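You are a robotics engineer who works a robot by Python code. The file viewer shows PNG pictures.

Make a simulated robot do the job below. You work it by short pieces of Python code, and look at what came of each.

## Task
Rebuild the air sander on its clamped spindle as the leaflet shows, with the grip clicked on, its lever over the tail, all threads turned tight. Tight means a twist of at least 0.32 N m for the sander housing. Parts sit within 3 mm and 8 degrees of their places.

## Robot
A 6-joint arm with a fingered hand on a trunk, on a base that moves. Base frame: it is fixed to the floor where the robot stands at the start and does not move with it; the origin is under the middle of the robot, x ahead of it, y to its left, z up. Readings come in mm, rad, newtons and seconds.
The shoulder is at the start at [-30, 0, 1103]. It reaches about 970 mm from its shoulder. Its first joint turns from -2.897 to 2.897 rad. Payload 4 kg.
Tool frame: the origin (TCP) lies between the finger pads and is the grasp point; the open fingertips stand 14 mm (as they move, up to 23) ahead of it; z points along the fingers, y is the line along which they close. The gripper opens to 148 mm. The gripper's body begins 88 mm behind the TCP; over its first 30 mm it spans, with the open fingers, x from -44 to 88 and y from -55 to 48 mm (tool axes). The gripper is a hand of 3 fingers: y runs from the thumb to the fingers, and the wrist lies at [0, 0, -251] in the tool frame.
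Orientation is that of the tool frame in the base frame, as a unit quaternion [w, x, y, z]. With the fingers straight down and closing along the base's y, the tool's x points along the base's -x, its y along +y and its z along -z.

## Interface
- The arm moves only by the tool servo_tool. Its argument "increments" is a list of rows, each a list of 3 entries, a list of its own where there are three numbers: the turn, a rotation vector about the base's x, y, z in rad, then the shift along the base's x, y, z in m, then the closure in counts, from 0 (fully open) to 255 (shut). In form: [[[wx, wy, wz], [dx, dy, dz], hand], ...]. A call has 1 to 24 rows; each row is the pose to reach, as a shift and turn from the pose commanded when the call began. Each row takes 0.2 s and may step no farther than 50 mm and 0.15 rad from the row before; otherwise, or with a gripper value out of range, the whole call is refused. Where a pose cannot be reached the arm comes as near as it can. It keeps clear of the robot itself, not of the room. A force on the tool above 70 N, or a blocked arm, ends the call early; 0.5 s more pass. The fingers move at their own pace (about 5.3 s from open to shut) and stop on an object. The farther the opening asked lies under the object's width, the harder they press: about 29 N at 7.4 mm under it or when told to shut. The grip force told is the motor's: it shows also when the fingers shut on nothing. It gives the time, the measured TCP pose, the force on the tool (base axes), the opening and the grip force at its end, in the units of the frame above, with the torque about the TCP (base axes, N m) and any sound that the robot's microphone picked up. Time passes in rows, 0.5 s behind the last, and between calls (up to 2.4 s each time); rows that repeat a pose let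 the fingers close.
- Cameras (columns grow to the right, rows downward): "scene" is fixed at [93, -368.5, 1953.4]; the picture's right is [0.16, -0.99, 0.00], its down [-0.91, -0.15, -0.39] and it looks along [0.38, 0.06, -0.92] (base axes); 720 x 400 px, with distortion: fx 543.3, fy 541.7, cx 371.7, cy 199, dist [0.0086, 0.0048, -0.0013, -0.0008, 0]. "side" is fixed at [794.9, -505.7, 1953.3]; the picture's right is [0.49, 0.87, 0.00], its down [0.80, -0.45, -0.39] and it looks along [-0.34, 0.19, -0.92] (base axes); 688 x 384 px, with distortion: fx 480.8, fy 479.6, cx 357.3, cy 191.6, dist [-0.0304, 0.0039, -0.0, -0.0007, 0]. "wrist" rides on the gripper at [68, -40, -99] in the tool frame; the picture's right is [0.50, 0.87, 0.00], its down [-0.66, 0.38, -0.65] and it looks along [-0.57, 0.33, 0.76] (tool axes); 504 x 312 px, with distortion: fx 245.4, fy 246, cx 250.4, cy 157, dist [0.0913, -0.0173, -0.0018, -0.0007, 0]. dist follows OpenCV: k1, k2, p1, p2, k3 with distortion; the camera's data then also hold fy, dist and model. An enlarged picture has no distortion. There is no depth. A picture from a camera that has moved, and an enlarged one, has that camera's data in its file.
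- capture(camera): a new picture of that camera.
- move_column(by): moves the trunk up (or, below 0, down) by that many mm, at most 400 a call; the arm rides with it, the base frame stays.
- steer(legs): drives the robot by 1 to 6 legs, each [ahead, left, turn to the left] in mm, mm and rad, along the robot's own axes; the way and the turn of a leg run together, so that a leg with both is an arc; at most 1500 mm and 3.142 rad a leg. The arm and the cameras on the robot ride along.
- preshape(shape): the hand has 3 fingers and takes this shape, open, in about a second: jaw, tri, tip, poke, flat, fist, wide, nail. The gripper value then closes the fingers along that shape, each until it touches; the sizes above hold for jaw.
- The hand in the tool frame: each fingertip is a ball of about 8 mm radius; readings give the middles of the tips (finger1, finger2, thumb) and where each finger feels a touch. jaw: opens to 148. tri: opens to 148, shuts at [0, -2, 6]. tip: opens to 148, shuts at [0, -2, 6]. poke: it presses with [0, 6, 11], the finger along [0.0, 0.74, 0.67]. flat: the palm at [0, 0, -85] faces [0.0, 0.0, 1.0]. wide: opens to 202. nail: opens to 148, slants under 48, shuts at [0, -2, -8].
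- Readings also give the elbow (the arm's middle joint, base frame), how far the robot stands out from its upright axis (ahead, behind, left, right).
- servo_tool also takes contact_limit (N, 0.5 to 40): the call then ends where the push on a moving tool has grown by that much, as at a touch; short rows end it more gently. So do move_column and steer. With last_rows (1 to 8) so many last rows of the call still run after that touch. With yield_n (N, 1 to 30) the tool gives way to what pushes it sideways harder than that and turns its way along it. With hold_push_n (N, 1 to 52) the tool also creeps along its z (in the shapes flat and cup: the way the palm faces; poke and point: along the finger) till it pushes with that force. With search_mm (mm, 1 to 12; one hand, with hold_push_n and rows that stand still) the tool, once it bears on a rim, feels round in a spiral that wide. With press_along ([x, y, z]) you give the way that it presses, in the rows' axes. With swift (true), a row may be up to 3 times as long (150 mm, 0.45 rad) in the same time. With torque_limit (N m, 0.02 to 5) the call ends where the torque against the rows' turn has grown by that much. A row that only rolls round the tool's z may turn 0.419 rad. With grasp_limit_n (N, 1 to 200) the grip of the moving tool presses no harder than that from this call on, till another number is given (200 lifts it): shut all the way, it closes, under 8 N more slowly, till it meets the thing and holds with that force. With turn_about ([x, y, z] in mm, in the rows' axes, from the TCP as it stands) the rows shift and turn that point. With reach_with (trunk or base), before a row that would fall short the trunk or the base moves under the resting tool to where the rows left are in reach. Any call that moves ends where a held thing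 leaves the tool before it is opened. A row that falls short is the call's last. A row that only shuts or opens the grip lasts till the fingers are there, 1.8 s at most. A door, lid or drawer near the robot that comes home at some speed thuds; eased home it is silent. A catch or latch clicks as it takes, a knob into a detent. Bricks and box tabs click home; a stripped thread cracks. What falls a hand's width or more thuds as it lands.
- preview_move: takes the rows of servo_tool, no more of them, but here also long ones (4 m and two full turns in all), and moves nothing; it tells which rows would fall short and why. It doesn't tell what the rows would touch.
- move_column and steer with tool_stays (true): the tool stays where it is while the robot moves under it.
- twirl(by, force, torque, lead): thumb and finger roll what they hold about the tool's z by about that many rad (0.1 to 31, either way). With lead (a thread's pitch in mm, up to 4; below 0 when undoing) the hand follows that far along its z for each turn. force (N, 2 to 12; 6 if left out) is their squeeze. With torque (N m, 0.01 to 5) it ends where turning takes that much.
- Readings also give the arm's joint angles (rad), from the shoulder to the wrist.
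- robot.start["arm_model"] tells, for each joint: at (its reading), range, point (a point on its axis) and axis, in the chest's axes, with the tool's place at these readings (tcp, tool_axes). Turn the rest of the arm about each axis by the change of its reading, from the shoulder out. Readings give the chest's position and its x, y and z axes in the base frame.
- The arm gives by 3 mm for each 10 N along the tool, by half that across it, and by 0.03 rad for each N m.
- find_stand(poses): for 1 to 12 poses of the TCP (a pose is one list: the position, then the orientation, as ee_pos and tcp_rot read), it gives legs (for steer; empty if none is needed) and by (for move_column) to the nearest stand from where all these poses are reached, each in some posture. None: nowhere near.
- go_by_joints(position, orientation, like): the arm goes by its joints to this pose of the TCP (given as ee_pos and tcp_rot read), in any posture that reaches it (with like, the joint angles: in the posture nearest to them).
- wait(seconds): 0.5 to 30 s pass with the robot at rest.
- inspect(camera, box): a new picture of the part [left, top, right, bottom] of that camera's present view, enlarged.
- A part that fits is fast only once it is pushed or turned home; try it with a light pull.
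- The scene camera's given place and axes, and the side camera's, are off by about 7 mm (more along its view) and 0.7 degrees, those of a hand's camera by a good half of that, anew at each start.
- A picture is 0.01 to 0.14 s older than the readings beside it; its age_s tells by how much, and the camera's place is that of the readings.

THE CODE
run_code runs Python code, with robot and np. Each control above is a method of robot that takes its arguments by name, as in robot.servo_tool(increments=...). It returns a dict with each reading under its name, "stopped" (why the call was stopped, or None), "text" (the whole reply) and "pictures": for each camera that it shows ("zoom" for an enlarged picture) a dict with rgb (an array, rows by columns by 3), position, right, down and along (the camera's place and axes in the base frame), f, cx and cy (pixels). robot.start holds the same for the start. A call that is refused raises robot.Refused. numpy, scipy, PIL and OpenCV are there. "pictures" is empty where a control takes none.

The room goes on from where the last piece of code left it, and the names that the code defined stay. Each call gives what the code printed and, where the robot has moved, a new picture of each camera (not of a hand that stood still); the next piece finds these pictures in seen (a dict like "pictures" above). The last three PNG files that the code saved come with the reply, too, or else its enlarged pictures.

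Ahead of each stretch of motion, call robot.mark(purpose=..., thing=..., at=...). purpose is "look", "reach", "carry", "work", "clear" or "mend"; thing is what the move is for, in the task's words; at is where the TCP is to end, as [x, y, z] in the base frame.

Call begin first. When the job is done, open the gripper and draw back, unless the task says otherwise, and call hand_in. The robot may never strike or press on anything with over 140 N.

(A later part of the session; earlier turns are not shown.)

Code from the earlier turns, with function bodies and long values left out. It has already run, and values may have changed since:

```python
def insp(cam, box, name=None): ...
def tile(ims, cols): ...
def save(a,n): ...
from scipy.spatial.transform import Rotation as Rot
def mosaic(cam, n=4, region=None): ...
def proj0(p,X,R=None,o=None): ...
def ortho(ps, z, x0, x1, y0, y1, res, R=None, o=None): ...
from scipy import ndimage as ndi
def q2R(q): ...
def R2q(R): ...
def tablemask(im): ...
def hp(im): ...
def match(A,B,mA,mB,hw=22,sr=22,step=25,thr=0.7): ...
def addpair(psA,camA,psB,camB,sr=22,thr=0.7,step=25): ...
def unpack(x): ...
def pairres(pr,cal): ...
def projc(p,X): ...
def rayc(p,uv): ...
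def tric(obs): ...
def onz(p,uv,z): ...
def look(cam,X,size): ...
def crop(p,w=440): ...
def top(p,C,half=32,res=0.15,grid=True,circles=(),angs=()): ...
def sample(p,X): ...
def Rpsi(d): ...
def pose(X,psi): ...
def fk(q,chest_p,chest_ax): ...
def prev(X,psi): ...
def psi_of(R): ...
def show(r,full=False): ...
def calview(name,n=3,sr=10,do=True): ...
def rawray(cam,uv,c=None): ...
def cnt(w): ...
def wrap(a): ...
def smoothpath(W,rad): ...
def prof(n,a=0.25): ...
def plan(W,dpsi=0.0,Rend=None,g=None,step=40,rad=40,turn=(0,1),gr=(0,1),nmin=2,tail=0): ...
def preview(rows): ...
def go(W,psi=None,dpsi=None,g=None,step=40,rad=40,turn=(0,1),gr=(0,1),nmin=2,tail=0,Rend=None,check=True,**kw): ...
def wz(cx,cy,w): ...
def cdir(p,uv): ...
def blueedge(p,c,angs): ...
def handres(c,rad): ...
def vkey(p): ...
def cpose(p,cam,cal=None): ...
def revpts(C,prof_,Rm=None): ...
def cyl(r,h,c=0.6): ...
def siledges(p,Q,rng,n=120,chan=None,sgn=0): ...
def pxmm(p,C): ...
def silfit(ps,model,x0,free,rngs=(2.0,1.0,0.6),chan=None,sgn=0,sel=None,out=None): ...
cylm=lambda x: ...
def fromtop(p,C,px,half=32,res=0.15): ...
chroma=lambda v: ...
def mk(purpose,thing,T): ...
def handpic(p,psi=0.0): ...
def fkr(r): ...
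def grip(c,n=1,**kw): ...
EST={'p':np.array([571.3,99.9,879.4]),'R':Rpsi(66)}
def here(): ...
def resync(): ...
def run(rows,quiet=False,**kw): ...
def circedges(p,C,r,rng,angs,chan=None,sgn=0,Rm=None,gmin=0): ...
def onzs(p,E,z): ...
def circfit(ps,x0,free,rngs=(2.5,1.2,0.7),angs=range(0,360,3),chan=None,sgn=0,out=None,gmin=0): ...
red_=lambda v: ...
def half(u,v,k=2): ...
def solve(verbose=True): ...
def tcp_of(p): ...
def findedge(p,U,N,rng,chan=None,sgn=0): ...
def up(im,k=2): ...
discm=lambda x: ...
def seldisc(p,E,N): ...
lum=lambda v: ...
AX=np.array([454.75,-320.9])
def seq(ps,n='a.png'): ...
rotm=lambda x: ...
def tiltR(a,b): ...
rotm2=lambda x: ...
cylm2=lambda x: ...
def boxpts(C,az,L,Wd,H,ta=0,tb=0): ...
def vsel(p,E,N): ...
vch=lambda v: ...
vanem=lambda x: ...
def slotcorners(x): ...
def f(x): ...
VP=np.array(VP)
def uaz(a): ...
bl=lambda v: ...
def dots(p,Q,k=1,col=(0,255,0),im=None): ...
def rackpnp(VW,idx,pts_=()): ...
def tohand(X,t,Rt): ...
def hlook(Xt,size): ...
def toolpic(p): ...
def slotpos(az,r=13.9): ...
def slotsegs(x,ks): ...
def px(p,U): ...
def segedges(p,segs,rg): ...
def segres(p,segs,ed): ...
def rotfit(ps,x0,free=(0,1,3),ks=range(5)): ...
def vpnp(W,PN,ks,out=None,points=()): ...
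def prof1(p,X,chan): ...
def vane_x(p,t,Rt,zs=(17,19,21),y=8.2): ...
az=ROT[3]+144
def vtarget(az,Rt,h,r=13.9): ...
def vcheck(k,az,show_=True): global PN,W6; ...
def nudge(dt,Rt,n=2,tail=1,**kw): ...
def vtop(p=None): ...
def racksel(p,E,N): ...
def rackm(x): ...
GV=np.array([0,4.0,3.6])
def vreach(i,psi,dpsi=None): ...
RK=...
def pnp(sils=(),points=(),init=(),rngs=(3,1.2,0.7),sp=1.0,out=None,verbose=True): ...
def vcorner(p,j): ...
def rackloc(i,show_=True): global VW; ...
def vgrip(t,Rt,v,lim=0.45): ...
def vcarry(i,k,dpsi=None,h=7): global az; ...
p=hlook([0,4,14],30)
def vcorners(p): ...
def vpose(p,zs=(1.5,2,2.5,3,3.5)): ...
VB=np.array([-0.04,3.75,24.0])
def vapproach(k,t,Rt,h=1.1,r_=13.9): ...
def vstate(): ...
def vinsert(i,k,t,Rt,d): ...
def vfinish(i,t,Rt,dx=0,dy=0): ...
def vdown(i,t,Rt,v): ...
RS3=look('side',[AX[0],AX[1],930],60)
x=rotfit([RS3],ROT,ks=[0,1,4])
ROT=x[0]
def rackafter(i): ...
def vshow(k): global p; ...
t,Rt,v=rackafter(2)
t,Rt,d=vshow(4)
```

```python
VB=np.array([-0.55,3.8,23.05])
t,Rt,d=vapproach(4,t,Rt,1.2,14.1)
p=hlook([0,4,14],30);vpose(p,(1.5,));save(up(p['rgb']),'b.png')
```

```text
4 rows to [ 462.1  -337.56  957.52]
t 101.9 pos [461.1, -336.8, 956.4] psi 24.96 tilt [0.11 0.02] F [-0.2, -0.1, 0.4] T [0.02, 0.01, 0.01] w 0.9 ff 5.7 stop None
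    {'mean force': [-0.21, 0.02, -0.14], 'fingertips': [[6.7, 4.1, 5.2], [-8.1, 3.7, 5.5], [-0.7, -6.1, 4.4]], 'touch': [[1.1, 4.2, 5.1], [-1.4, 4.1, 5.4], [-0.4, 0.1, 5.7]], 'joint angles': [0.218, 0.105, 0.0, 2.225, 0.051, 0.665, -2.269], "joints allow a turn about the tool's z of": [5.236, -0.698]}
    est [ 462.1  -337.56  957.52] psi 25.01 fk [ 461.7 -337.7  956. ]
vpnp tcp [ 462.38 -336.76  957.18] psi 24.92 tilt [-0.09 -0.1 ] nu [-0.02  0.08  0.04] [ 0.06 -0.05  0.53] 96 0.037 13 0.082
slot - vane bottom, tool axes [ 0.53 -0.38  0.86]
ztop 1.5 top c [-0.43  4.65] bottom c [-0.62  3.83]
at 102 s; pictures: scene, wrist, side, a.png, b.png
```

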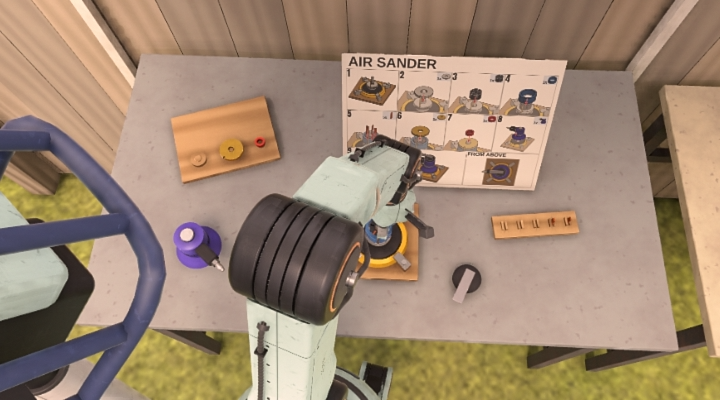

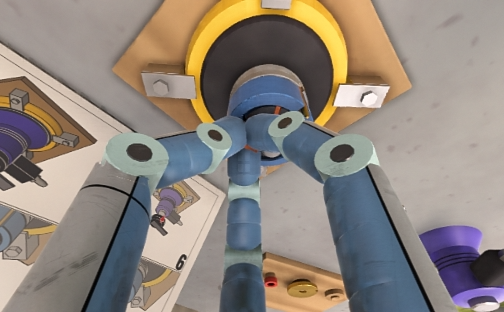

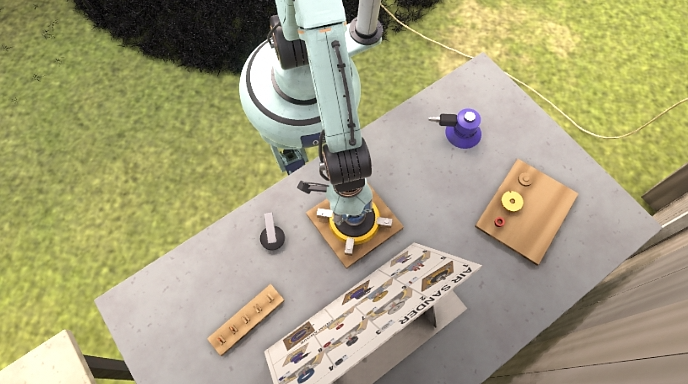

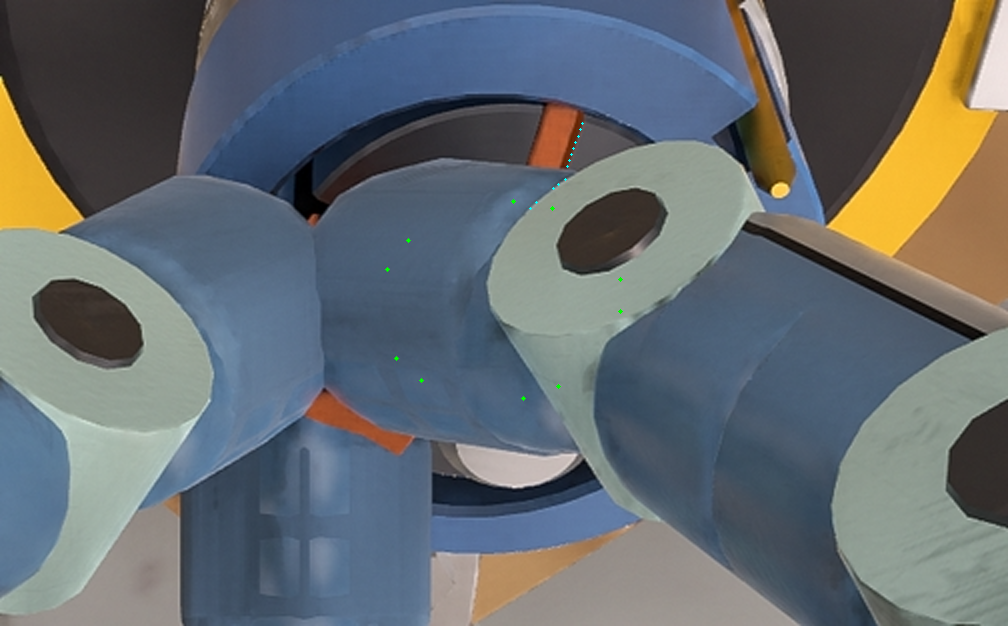

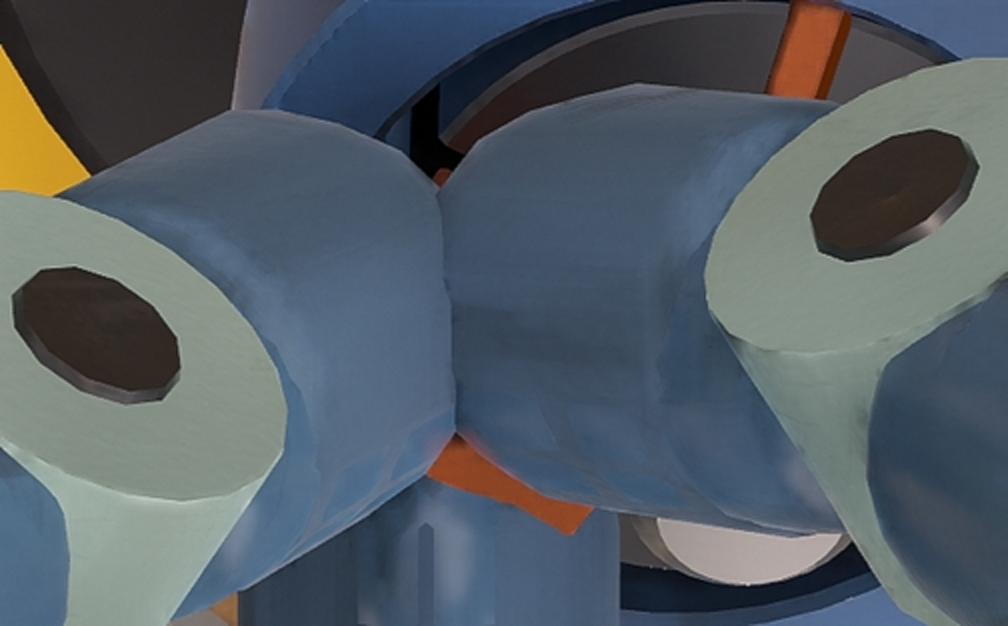

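```python
def vfeed(k,t,Rt,d,dy):
    EST['p']=t.copy();v0=vstate();h=d[2];x=d[0]*0.85
    rows=[(Rot.identity(),Rt@np.array(v),255) for v in [(x,dy,h*0.2),(x,dy,h*0.8),(x,dy,h+0.8),(x,dy,h+2.0),(x,dy,h+2.0),(x,dy,h+2.0)]]
    r=run(rows);v1=vstate();t,Rt,d=vcheck(k,az);dv=v1-v0;print('top moved',dv.round(2))
    ok=not(dv[0]<-0.6 or np.abs(dv).max()>0.9 or r['mean force'][2]>1.0 or d[2]>-1.2)
    if not ok: print('NOT IN');save(up(hlook([0,4,14],30)['rgb']),'b.png')
    return ok,t,Rt,d
ok,t,Rt,d=vfeed(4,t,Rt,d,-0.5)
if ok: ok=vfinish(2,t,Rt,0.6*d[0],0.0)
```

```text
t 103.2 pos [462.9, -337.6, 953.4] psi 24.96 tilt [0.11 0.02] F [-0.3, -0.3, 0.1] T [0.03, 0.03, -0.03] w 0.4 ff 6.1 stop None
    {'mean force': [-0.22, -0.17, -0.13], 'fingertips': [[6.7, 4.1, 5.2], [-8.1, 3.7, 5.5], [0.2, -6.1, 6.4]], 'touch': [[0.9, 4.2, 5.3], [-0.7, 4.0, 5.1], [-0.1, 0.0, 5.6]], 'joint angles': [0.22, 0.112, 0.0, 2.227, 0.052, 0.654, -2.272], "joints allow a turn about the tool's z of": [5.236, -0.698]}
    est [ 462.17 -337.41  954.32] psi 25.01 fk [ 462.3 -338.8  953. ]
vpnp tcp [ 462.51 -337.72  953.8 ] psi 24.87 tilt [ 0.02 -0.11] nu [-0.01  0.02  0.01] [ 0.94  0.89 -0.03] 94 0.03 2 0.177
slot - vane bottom, tool axes [ 0.29  0.56 -2.53]
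top moved [ 0.09 -0.23]
t 104.2 pos [461.9, -339.6, 950.1] psi 24.96 tilt [-0.02  0.11] F [0.1, -0.2, -0.8] T [-0.05, -0.05, -0.01] w 0.4 ff 6.2 stop None
    {'fingertips': [[6.7, 4.1, 5.2], [-8.1, 3.7, 5.5], [0.2, -6.1, 6.4]], 'touch': [[1.1, 4.0, 4.6], [-1.3, 3.7, 5.2], [-0.7, -0.6, 6.1]], 'joint angles': [0.22, 0.12, 0.0, 2.231, 0.052, 0.646, -2.272], "joints allow a turn about the tool's z of": [5.236, -0.698]}
    est [ 462.35 -337.8   950.  ] psi 25.01 fk [ 461.  -338.7  949. ]
top moved [-0.  0.]
t 105.3 pos [461.9, -339.6, 950.3] psi 24.96 tilt [0.11 0.02] F [-0.1, -0.2, -1.2] T [0.0, 0.03, 0.0] w 13.9 ff 0.1 stop None
    {'mean force': [0.1, -0.01, -0.23], 'fingertips': [[12.8, 7.1, 5.8], [-13.5, 7.5, 6.2], [-0.8, -14.8, 5.0]], 'joint angles': [0.22, 0.12, 0.0, 2.231, 0.052, 0.644, -2.272], "joints allow a turn about the tool's z of": [5.236, -0.698]}
at 105 s; pictures: scene, wrist, side, a.png
```

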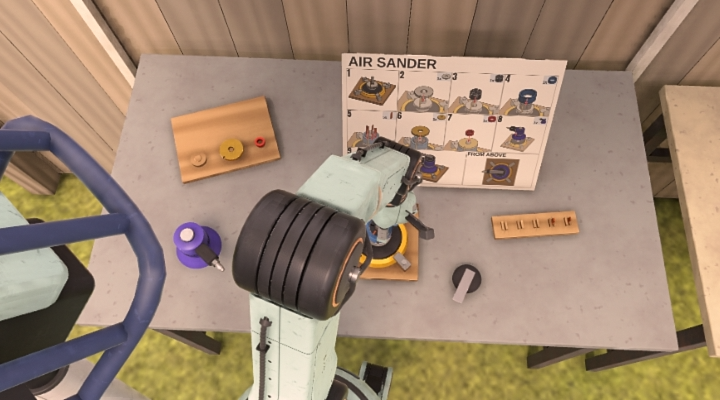

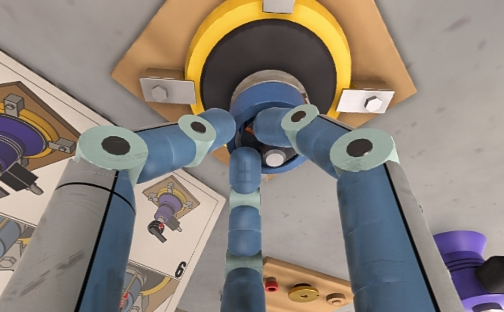

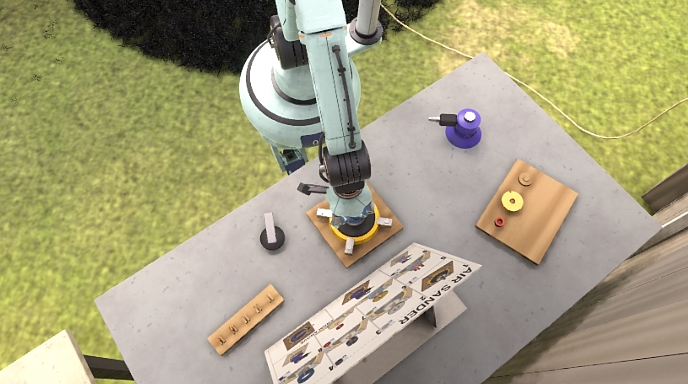

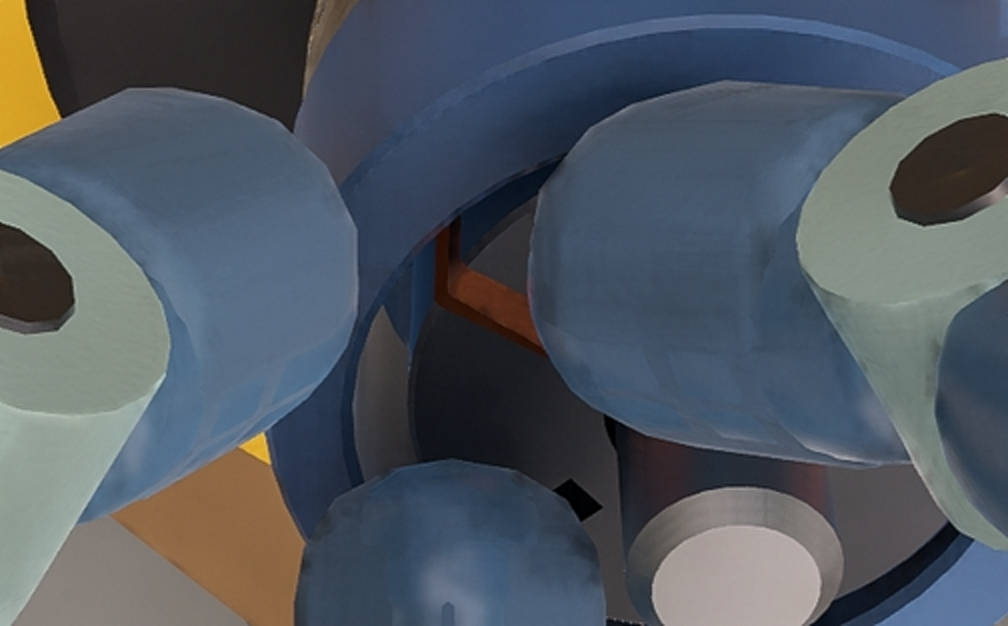

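```python
def vdown(i,t,Rt,v):
    assert np.abs(v[:2]-GV[:2]).max()<3.5 and 12<v[2]<21
    EST['p']=t.copy();T=VP[i,:3]-Rt@GV+[0,0,0.2]
    go([T+[0,0,7],T],g=cnt(14),step=6,rad=4,tail=2,check=False)
    return rackloc(i)
r=vreach(3,-76.2)
t,Rt,v=rackloc(3)
RS3=[look(c,[AX[0],AX[1],930],60) for c in ['side','scene']];x=rotfit(RS3[:1],ROT,ks=[0,1]);print(x);ROT=x[0];save(tile([top(q,ROT[:3],half=28,res=0.1) for q in RS3],2),'b.png')
t,Rt,v=vdown(3,t,Rt,v)
```

```text
22 rows to [ 546.83 -679.35  900.05]
t 109.8 pos [547.0, -680.0, 899.1] psi -76.03 tilt [-0.18  0.14] F [0.2, -0.5, 0.0] T [0.03, -0.02, 0.0] w 19.9 ff 0.1 stop None
    {'mean force': [0.03, -0.04, 0.13], 'fingertips': [[14.2, 9.4, 5.3], [-15.2, 7.4, 6.3], [0.6, -17.8, 5.4]], 'joint angles': [0.761, 0.761, 0.0, 1.302, 0.126, 0.976, -1.077], "joints allow a turn about the tool's z of": [4.014, -1.92]}
    est [ 546.83 -679.35  900.05] psi -76.20 fk [ 546.1 -680.4  899.3]
pnp tcp [ 547.26 -678.09  900.03] psi -75.98 tilt [-0.29  0.04] nu [-0.03 -0.02 -0.08] [ 0.38  0.27 -0.76] res [(115, 0.04), (121, 0.05), (43, 0.06)]
vane top in tool [-1.17  3.35 16.56]
(array([ 455.05357318, -321.10530569,  933.27      ,    7.0822502 ,
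          9.53      ,    3.07      ]), np.float64(0.019262240812964054), 68)
5 rows to [ 546.85 -679.37  887.27]
t 111.0 pos [544.4, -681.7, 886.5] psi -76.03 tilt [-0.18  0.14] F [0.2, 0.6, -0.2] T [-0.01, 0.01, 0.03] w 12.9 ff 0.1 stop None
    {'mean force': [-0.41, -0.06, 0.12], 'fingertips': [[13.2, 6.9, 6.9], [-13.5, 6.8, 6.4], [-0.2, -14.6, 5.8]], 'joint angles': [0.761, 0.78, 0.0, 1.307, 0.127, 0.951, -1.08], "joints allow a turn about the tool's z of": [4.014, -1.92]}
    est [ 546.85 -679.37  887.27] psi -76.20 fk [ 545.2 -681.8  886.1]
pnp tcp [ 545.63 -679.01  887.2 ] psi -75.94 tilt [-0.13  0.04] nu [-0.04  0.02 -0.1 ] [ 1.01 -0.37 -1.32] res [(106, 0.05), (93, 0.07), (44, 0.05)]
vane top in tool [-0.64  5.08  3.73]
at 111 s; pictures: scene, wrist, side, b.png, a.png
```

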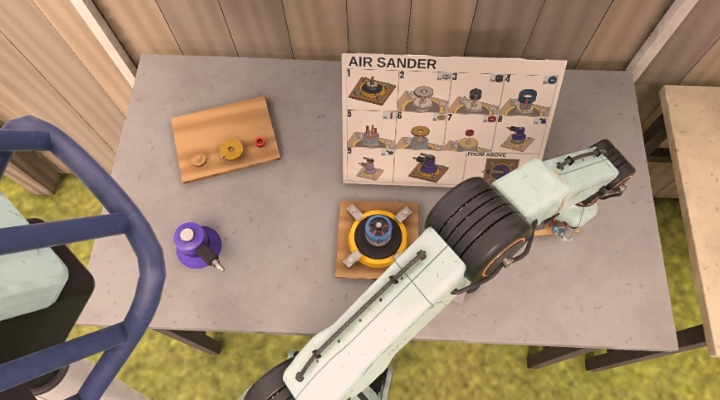

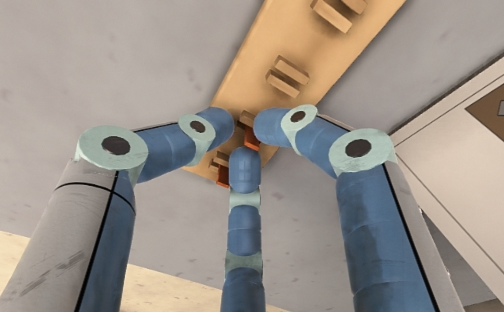

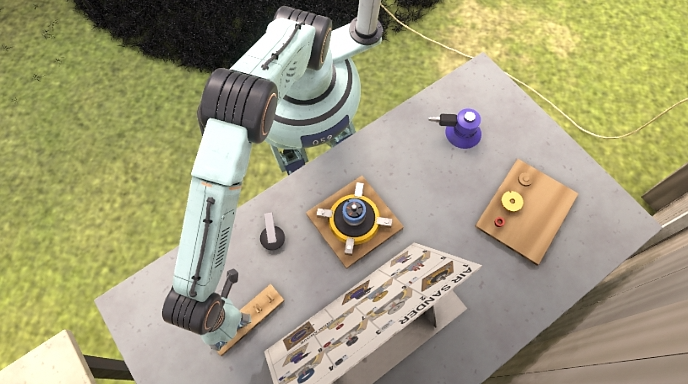

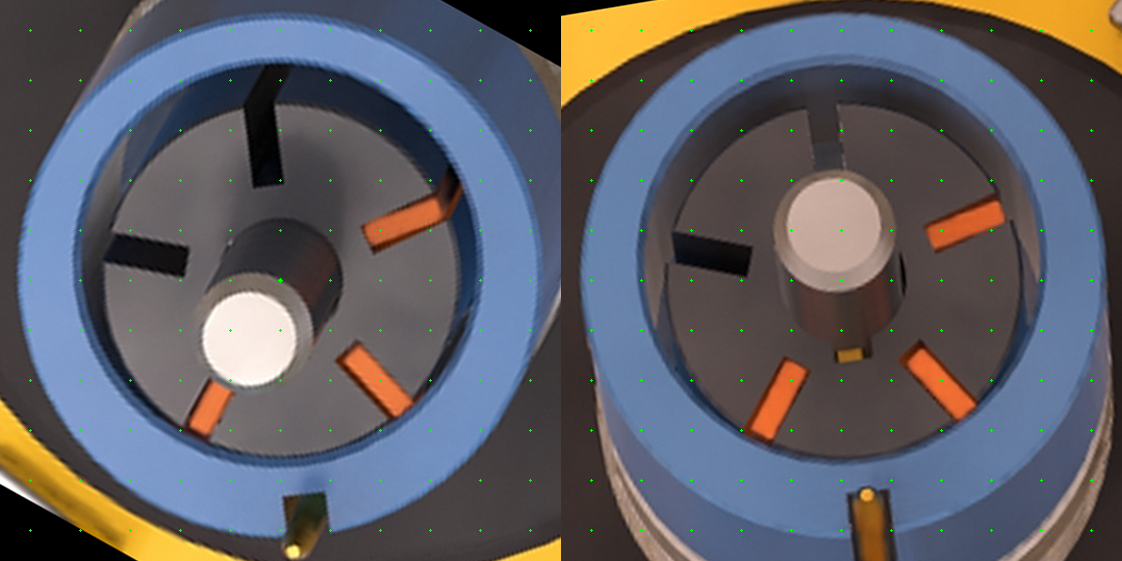

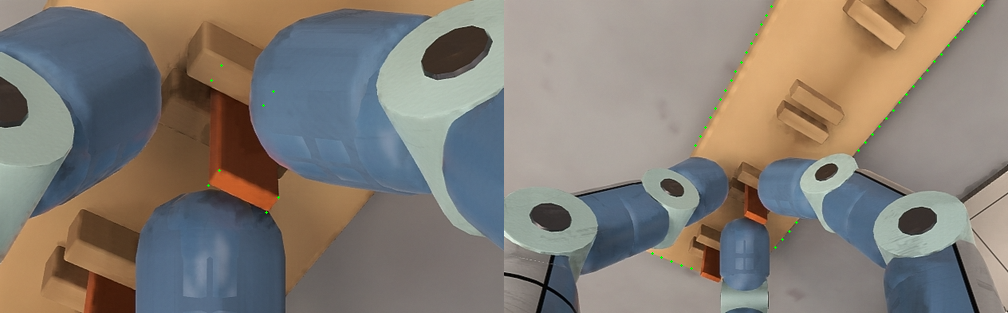

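```python
vv=v.copy();vv[0]=0;vv[1]=GV[1]+0.9
vgrip(t,Rt,vv)
t,Rt,v=rackafter(3);EST['p']=t.copy()
VB=np.array([-0.3,3.8,24.0])
r=vcarry(3,1,h=6)
t,Rt,d=vshow(1)
```

```text
t 112.3 pos [546.9, -680.3, 887.7] psi -76.03 tilt [-0.18  0.14] F [1.1, 0.1, 0.1] T [0.0, -0.01, 0.04] w 0.3 ff 6.0 stop None
    {'mean force': [0.12, 0.07, 0.43], 'fingertips': [[8.4, 2.2, 5.3], [-6.1, 0.9, 4.8], [0.2, -3.9, 4.2]], 'touch': [[2.0, 2.8, 5.0], [-0.2, 1.8, 5.0], [-0.8, 2.0, 5.0]], 'joint angles': [0.759, 0.782, 0.0, 1.302, 0.127, 0.955, -1.079], "joints allow a turn about the tool's z of": [4.014, -1.92]}
    est [ 546.51 -678.79  887.19] psi -76.20 fk [ 546.6 -681.3  886.3]
vtop [0.43 2.29 9.79]
pnp tcp [ 547.3  -679.    887.31] psi -75.92 tilt [-0.15  0.07] nu [-0.04  0.05 -0.16] [ 0.82 -0.57 -1.05] res [(90, 0.04), (43, 0.07)]
rest place of the top in tool [-0.26  3.46  3.86]
t 118.4 pos [458.6, -305.4, 962.8] psi 169.09 tilt [0.02 0.23] F [-0.3, 0.9, -0.2] T [0.0, 0.03, -0.01] w 0.0 ff 5.3 stop None
    {'mean force': [-0.03, -0.11, -0.07], 'fingertips': [[7.5, 4.8, 4.8], [-6.3, 2.4, 6.0], [0.1, -4.0, 5.4]], 'touch': [[2.4, 3.9, 4.7], [0.6, 3.2, 4.8], [0.0, 2.7, 5.1]], 'joint angles': [0.131, 0.07, 0.0, 2.248, 0.038, 0.674, 1.595], "joints allow a turn about the tool's z of": [1.396, -4.538]}
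    est [ 458.7  -303.78  963.27] psi 169.08 fk [ 458.4 -304.8  962.5]
vpnp tcp [ 459.7  -303.31  962.96] psi 169.13 tilt [0.03 0.09] nu [-0.1   0.07  0.06] [-1.08 -1.16 -1.85] 109 0.082 31 0.046
slot - vane bottom, tool axes [-0.9   0.7   5.69]
ztop 1.5 top c [0.76 6.74] bottom c None
ztop 2 top c [0.41 6.98] bottom c None
ztop 2.5 top c [0.07 7.22] bottom c None
ztop 3 top c [-0.28  7.45] bottom c None
ztop 3.5 top c [-0.62  7.69] bottom c None
at 118 s; pictures: scene, wrist, side, a.png, b.png
```

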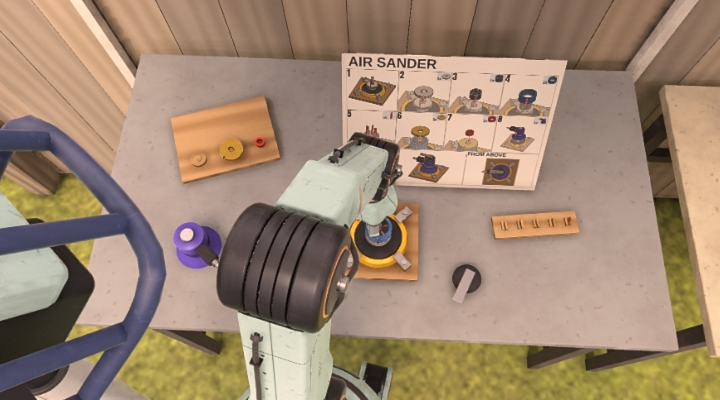

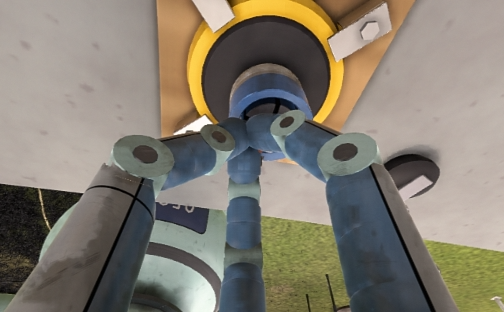

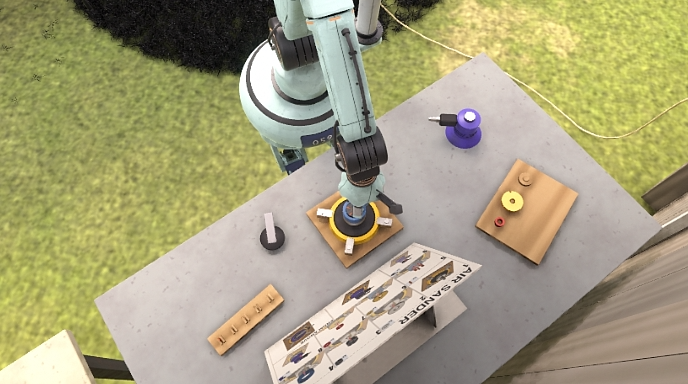

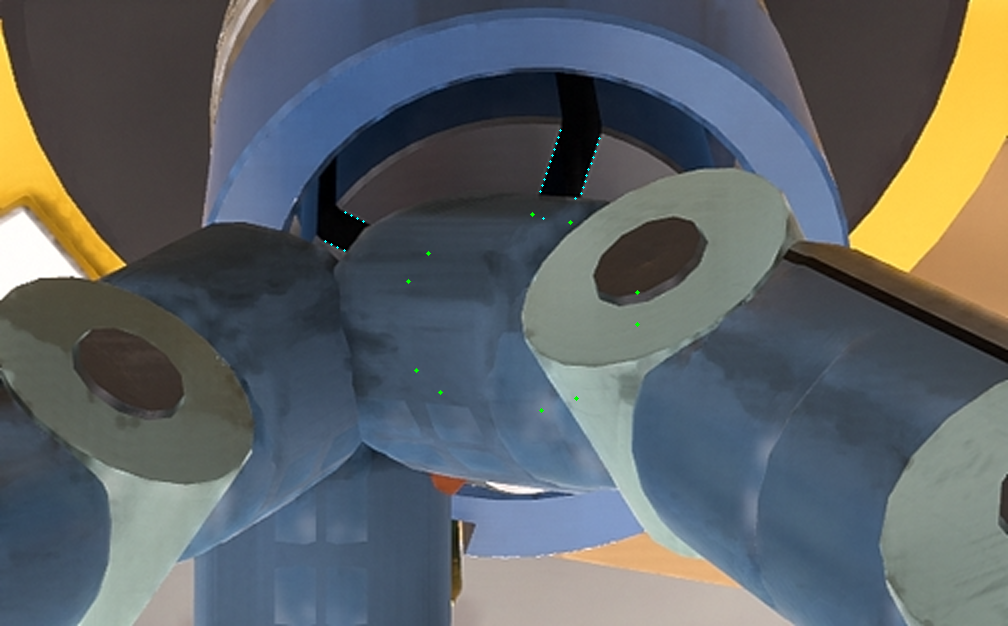

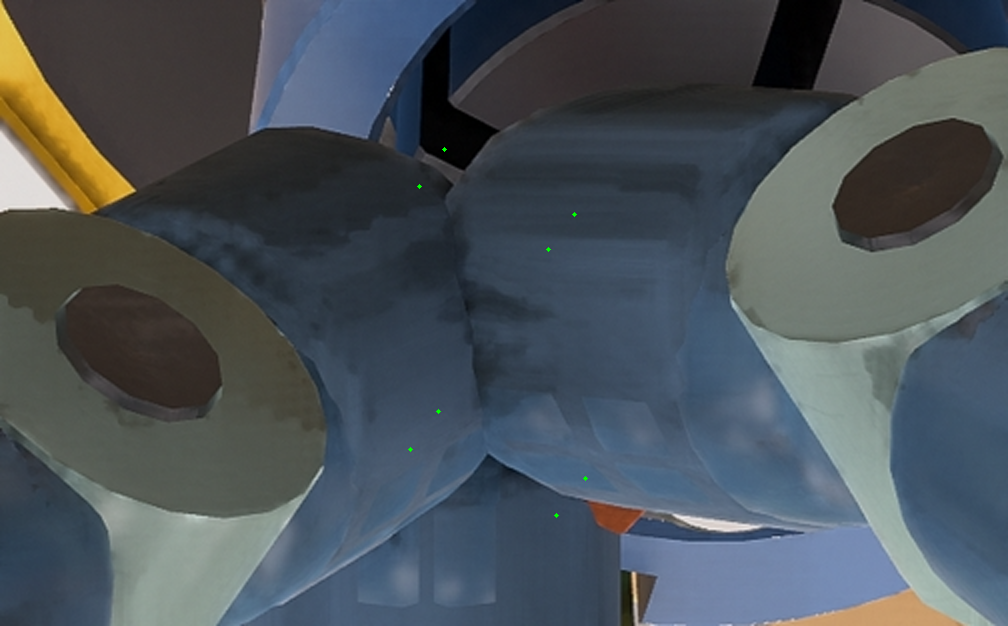

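```python
Q=np.array([[i*1.25+0.5,6.8+j*3.8,z] for i in(-1,1) for j in(-1,1) for z in (2,23.5)])
SV=[look(c,slotpos(az)+[0,0,944],20) for c in ['scene','side']]
ims=[]
for q in SV:
    u=projc(q,t+np.array([0,7,20])@Rt.T).astype(int);ims.append(up(dots(q,t+Q[1::2]@Rt.T)[u[1]-80:u[1]+80,u[0]-90:u[0]+90],4))
save(tile(ims,2),'a.png')
pz=hlook([0,8,3],10);save(up(pz['rgb']),'b.png')
save(top(handpic(pz,0),[0,6,-2.0],half=8,res=0.025),'c.png')
```

```text
at 118 s; pictures: a.png, b.png, c.png
```

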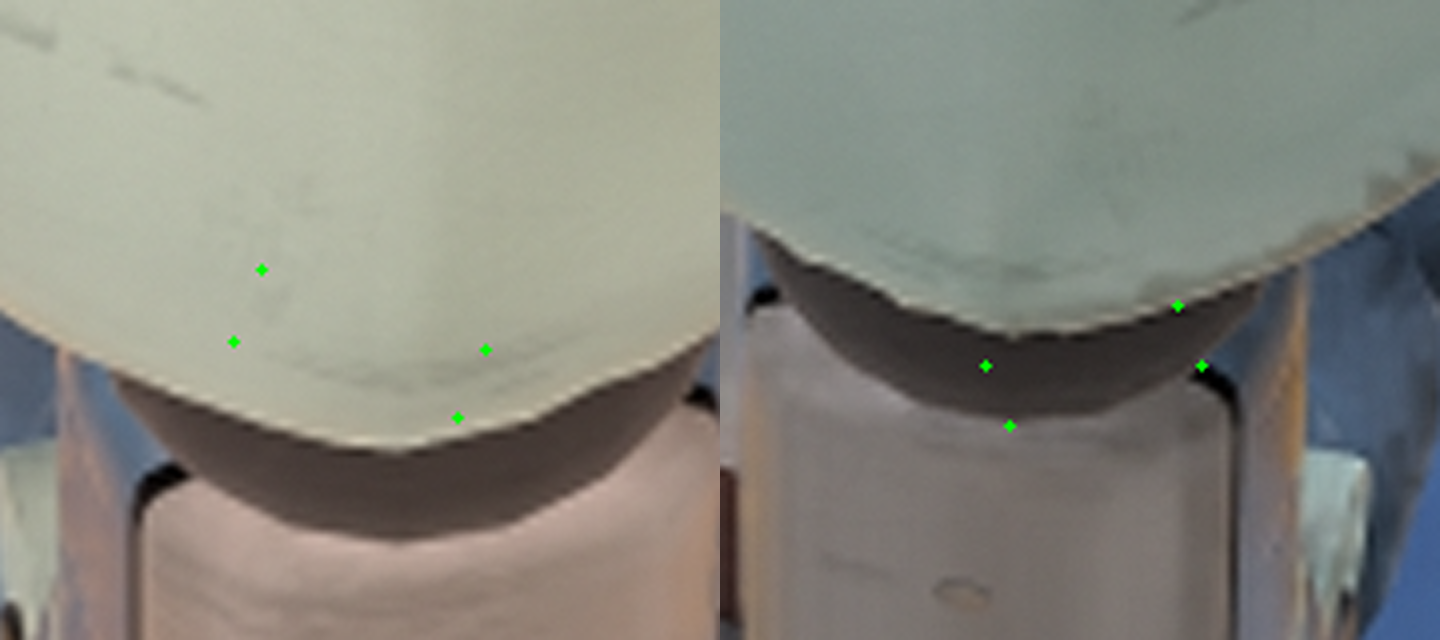

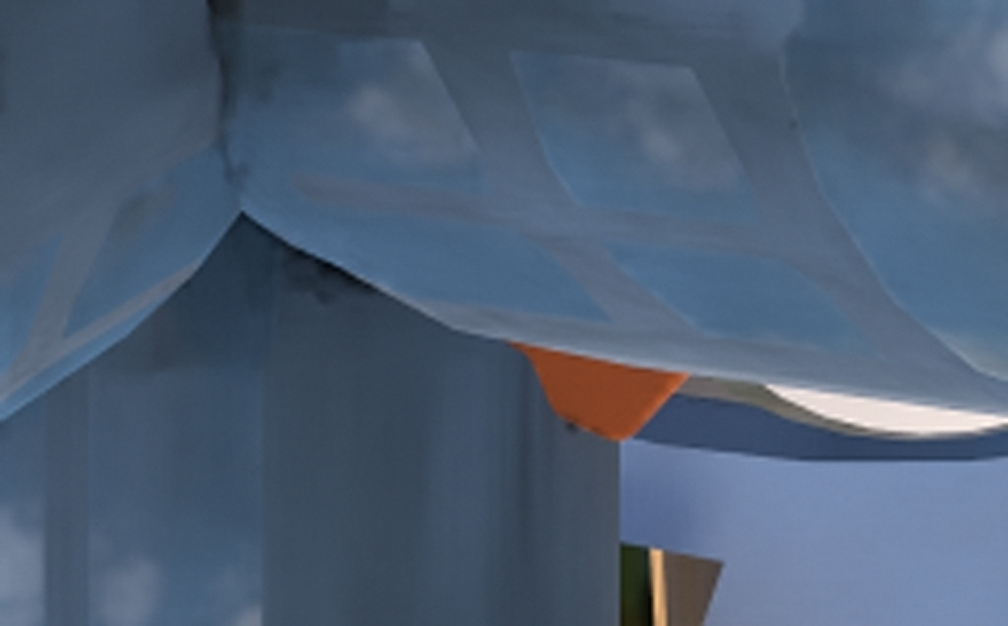

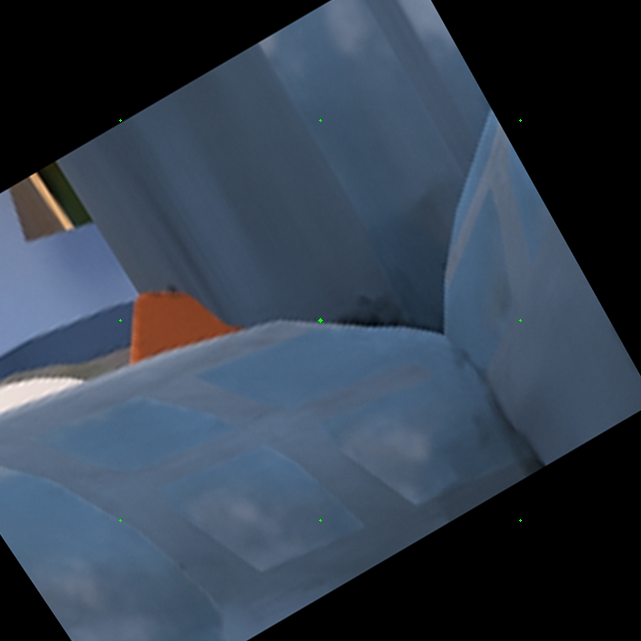

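```python
VB=np.array([0.6,6.4,23.6]);EST['p']=t.copy()
a0=ROT[3]+72;az=ROT[3]
Wp=[vtarget(a,Rpsi(a-270),h) for a,h in zip(np.linspace(a0,az,6)[1:],[8,10,11,11.5,11.5])]
mk('carry','vane 4',Wp[-1]-[0,0,18])
r=go(Wp,psi=az-270+3.5,step=5,rad=3,tail=3)
t,Rt,d=vshow(0)
Q=np.array([[i*1.25+VB[0],VB[1]+3.8,z] for i in(-1,1) for z in (14,VB[2])])
sv=look('scene',slotpos(az)+[0,0,944],18)
u=projc(sv,t+np.array([0,10,20])@Rt.T).astype(int)
pz=hlook([0,8,3],10)
save(tile([up(dots(sv,t+Q@Rt.T)[u[1]-45:u[1]+55,u[0]-55:u[0]+55],6),top(handpic(pz,0),[0,6,-2.0],half=7.5,res=0.025)],2),'c.png')
print(vane_x(sv,t,Rt,(17,19,21,22),10.2))
```

```text
14 rows to [ 475.12 -318.01  968.37]
t 121.3 pos [473.3, -320.9, 969.0] psi 100.46 tilt [ 0.09 -0.07] F [-0.9, -0.2, -0.8] T [-0.01, -0.03, 0.0] w 0.0 ff 6.2 stop None
    {'mean force': [0.16, 0.08, -0.27], 'fingertips': [[7.5, 4.8, 4.8], [-6.3, 2.4, 6.0], [0.1, -4.0, 5.4]], 'touch': [[1.7, 4.1, 5.2], [-0.1, 2.8, 4.2], [-0.8, 2.0, 4.8]], 'joint angles': [0.168, 0.094, 0.0, 2.189, 0.037, 0.709, 2.758], "joints allow a turn about the tool's z of": [0.175, -5.76]}
    est [ 475.12 -318.01  968.37] psi 100.58 fk [ 473.2 -321.5  968.6]
vpnp tcp [ 474.5  -320.24  968.94] psi 100.44 tilt [-0.09 -0.06] nu [-0.06  0.12  0.08] [-2.45 -0.75 -1.34] 108 0.064 35 0.037
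slot - vane bottom, tool axes [-2.49 -1.06 12.07]
ztop 1.5 top c [0.74 6.72] bottom c None
ztop 2 top c [0.4  6.96] bottom c None
ztop 2.5 top c [0.05 7.2 ] bottom c None
ztop 3 top c [-0.29  7.44] bottom c None
ztop 3.5 top c [-0.64  7.67] bottom c None
[[17.   -0.42  2.2   0.89]
 [19.   -0.38  2.22  0.92]
 [21.   -0.34  2.22  0.94]
 [22.   -0.3   2.24  0.97]]
at 121 s; pictures: scene, wrist, side, a.png, b.png, c.png
```

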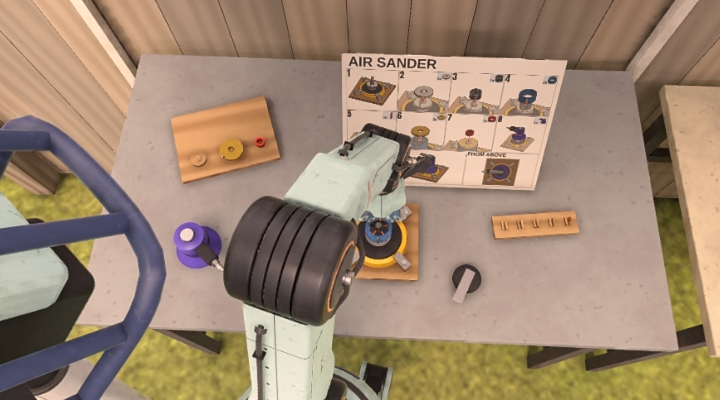

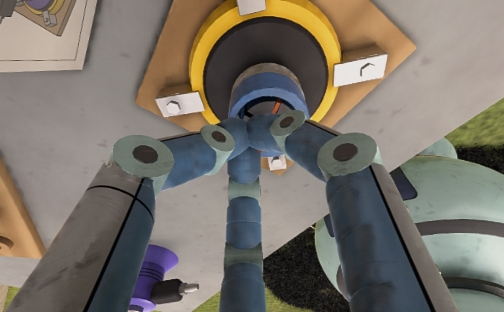

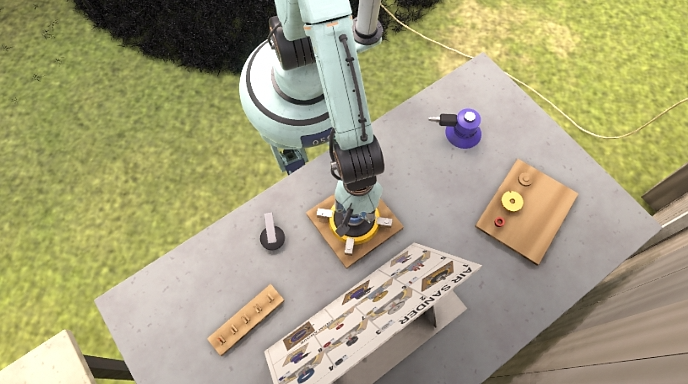

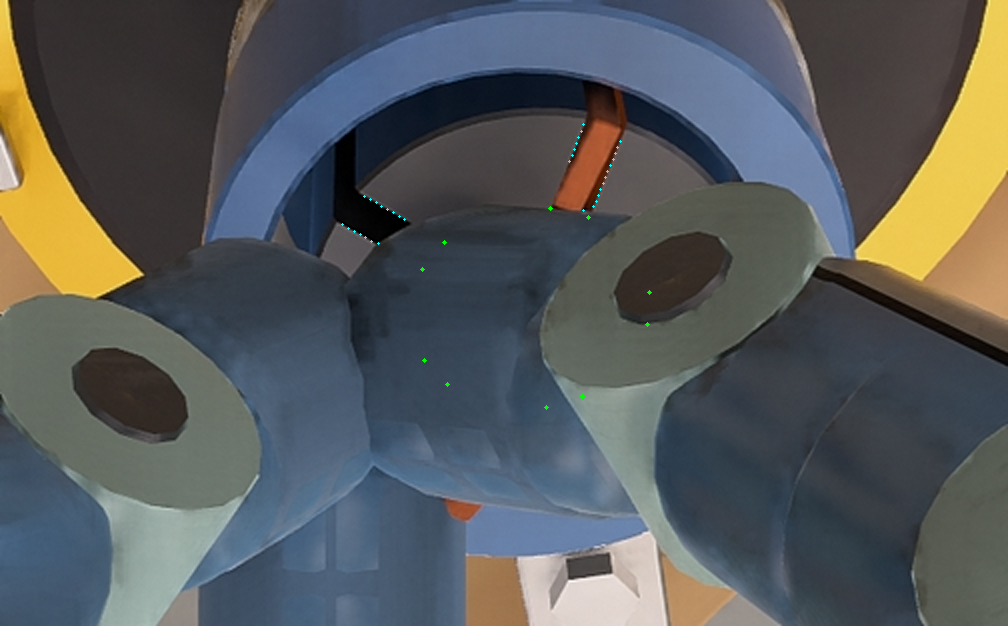

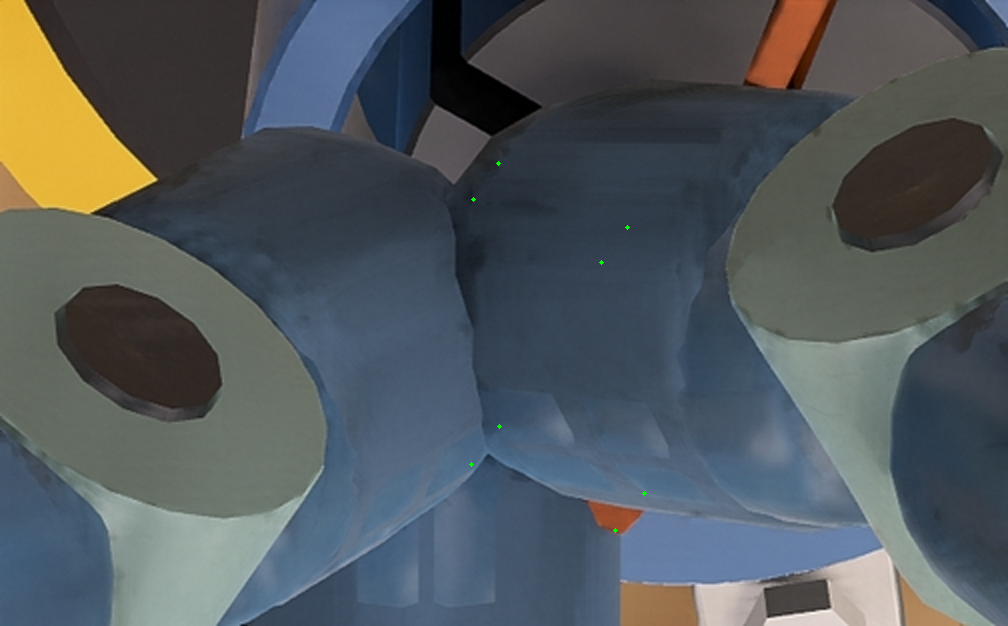

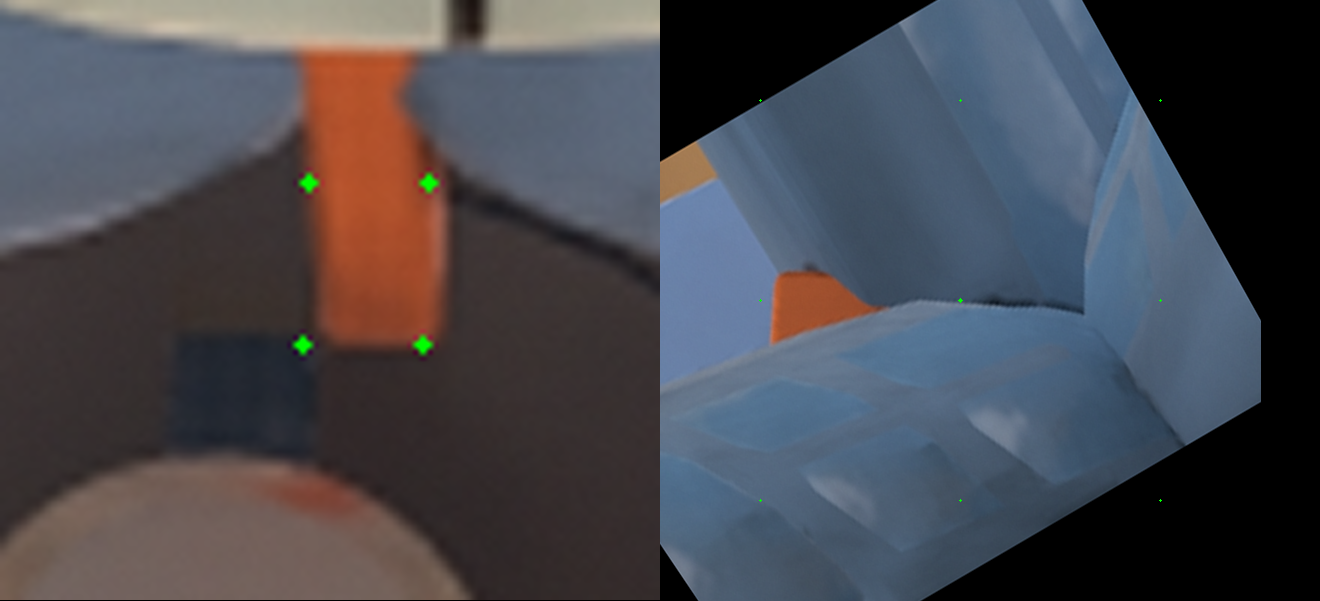

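```python
u=uaz(az);vv=np.array([-u[1],u[0],0]);xs=np.arange(-2.5,2.5,0.02);cs=[]
for r_ in (12.6,13.0,13.4,13.8):
    v=prof1(sv,ROT[:3]+r_*u+xs[:,None]*vv,lambda v:v[...,2]-v[...,0]);g=ndi.gaussian_filter1d(v,8,order=1);cs.append((xs[g.argmax()]+xs[g.argmin()])/2);print(xs[g.argmax()],xs[g.argmin()])
c=np.median(cs);print('slot offset seen by scene',c,(c*vv)@Rt)
VB=np.array([1.21-((c*vv)@Rt)[0],6.45,23.6]);print(VB)
t,Rt,d=vapproach(0,t,Rt,1.6,14.2)
sv=look('scene',slotpos(az)+[0,0,944],18);print(vane_x(sv,t,Rt,(13,15,17),10.2))
u=projc(sv,t+np.array([0,10,20])@Rt.T).astype(int)
save(up(dots(sv,t+Q@Rt.T)[u[1]-45:u[1]+55,u[0]-55:u[0]+55],6),'c.png');print(vstate())
```

```text
-1.8599999999999994 1.2600000000000033
-1.8199999999999994 1.2400000000000033
-1.7999999999999994 1.2200000000000033
-2.0199999999999996 1.1400000000000032
slot offset seen by scene -0.29499999999999804 [2.94492406e-01 1.72962202e-02 2.51797793e-04]
[ 0.91550759  6.45       23.6       ]
7 rows to [ 475.36 -317.26  958.46]
t 122.8 pos [474.2, -317.1, 958.6] psi 100.46 tilt [ 0.09 -0.07] F [-0.2, 1.2, 0.5] T [0.02, 0.01, 0.02] w 0.0 ff 5.8 stop None
    {'mean force': [-0.07, 0.09, 0.12], 'fingertips': [[7.5, 4.8, 4.8], [-6.3, 2.4, 6.0], [0.1, -4.0, 5.4]], 'touch': [[1.9, 4.1, 5.1], [-0.1, 2.5, 5.4], [0.8, 2.0, 5.4]], 'joint angles': [0.155, 0.117, 0.0, 2.196, 0.035, 0.679, 2.768], "joints allow a turn about the tool's z of": [0.175, -5.76]}
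    est [ 475.36 -317.26  958.46] psi 100.58 fk [ 474.6 -317.3  958. ]
vpnp tcp [ 475.81 -316.46  958.68] psi 100.55 tilt [-0.04 -0.16] nu [-0.02  0.11  0.05] [-0.18 -0.49 -0.58] 101 0.04 9 0.081
slot - vane bottom, tool axes [0.63 0.9  1.82]
[[13.   -0.46  2.36  0.95]
 [15.   -0.38  2.28  0.95]
 [17.   -0.36  2.34  0.99]]
[-1.02515799 10.89586041]
at 123 s; pictures: scene, wrist, side, a.png, c.png
```

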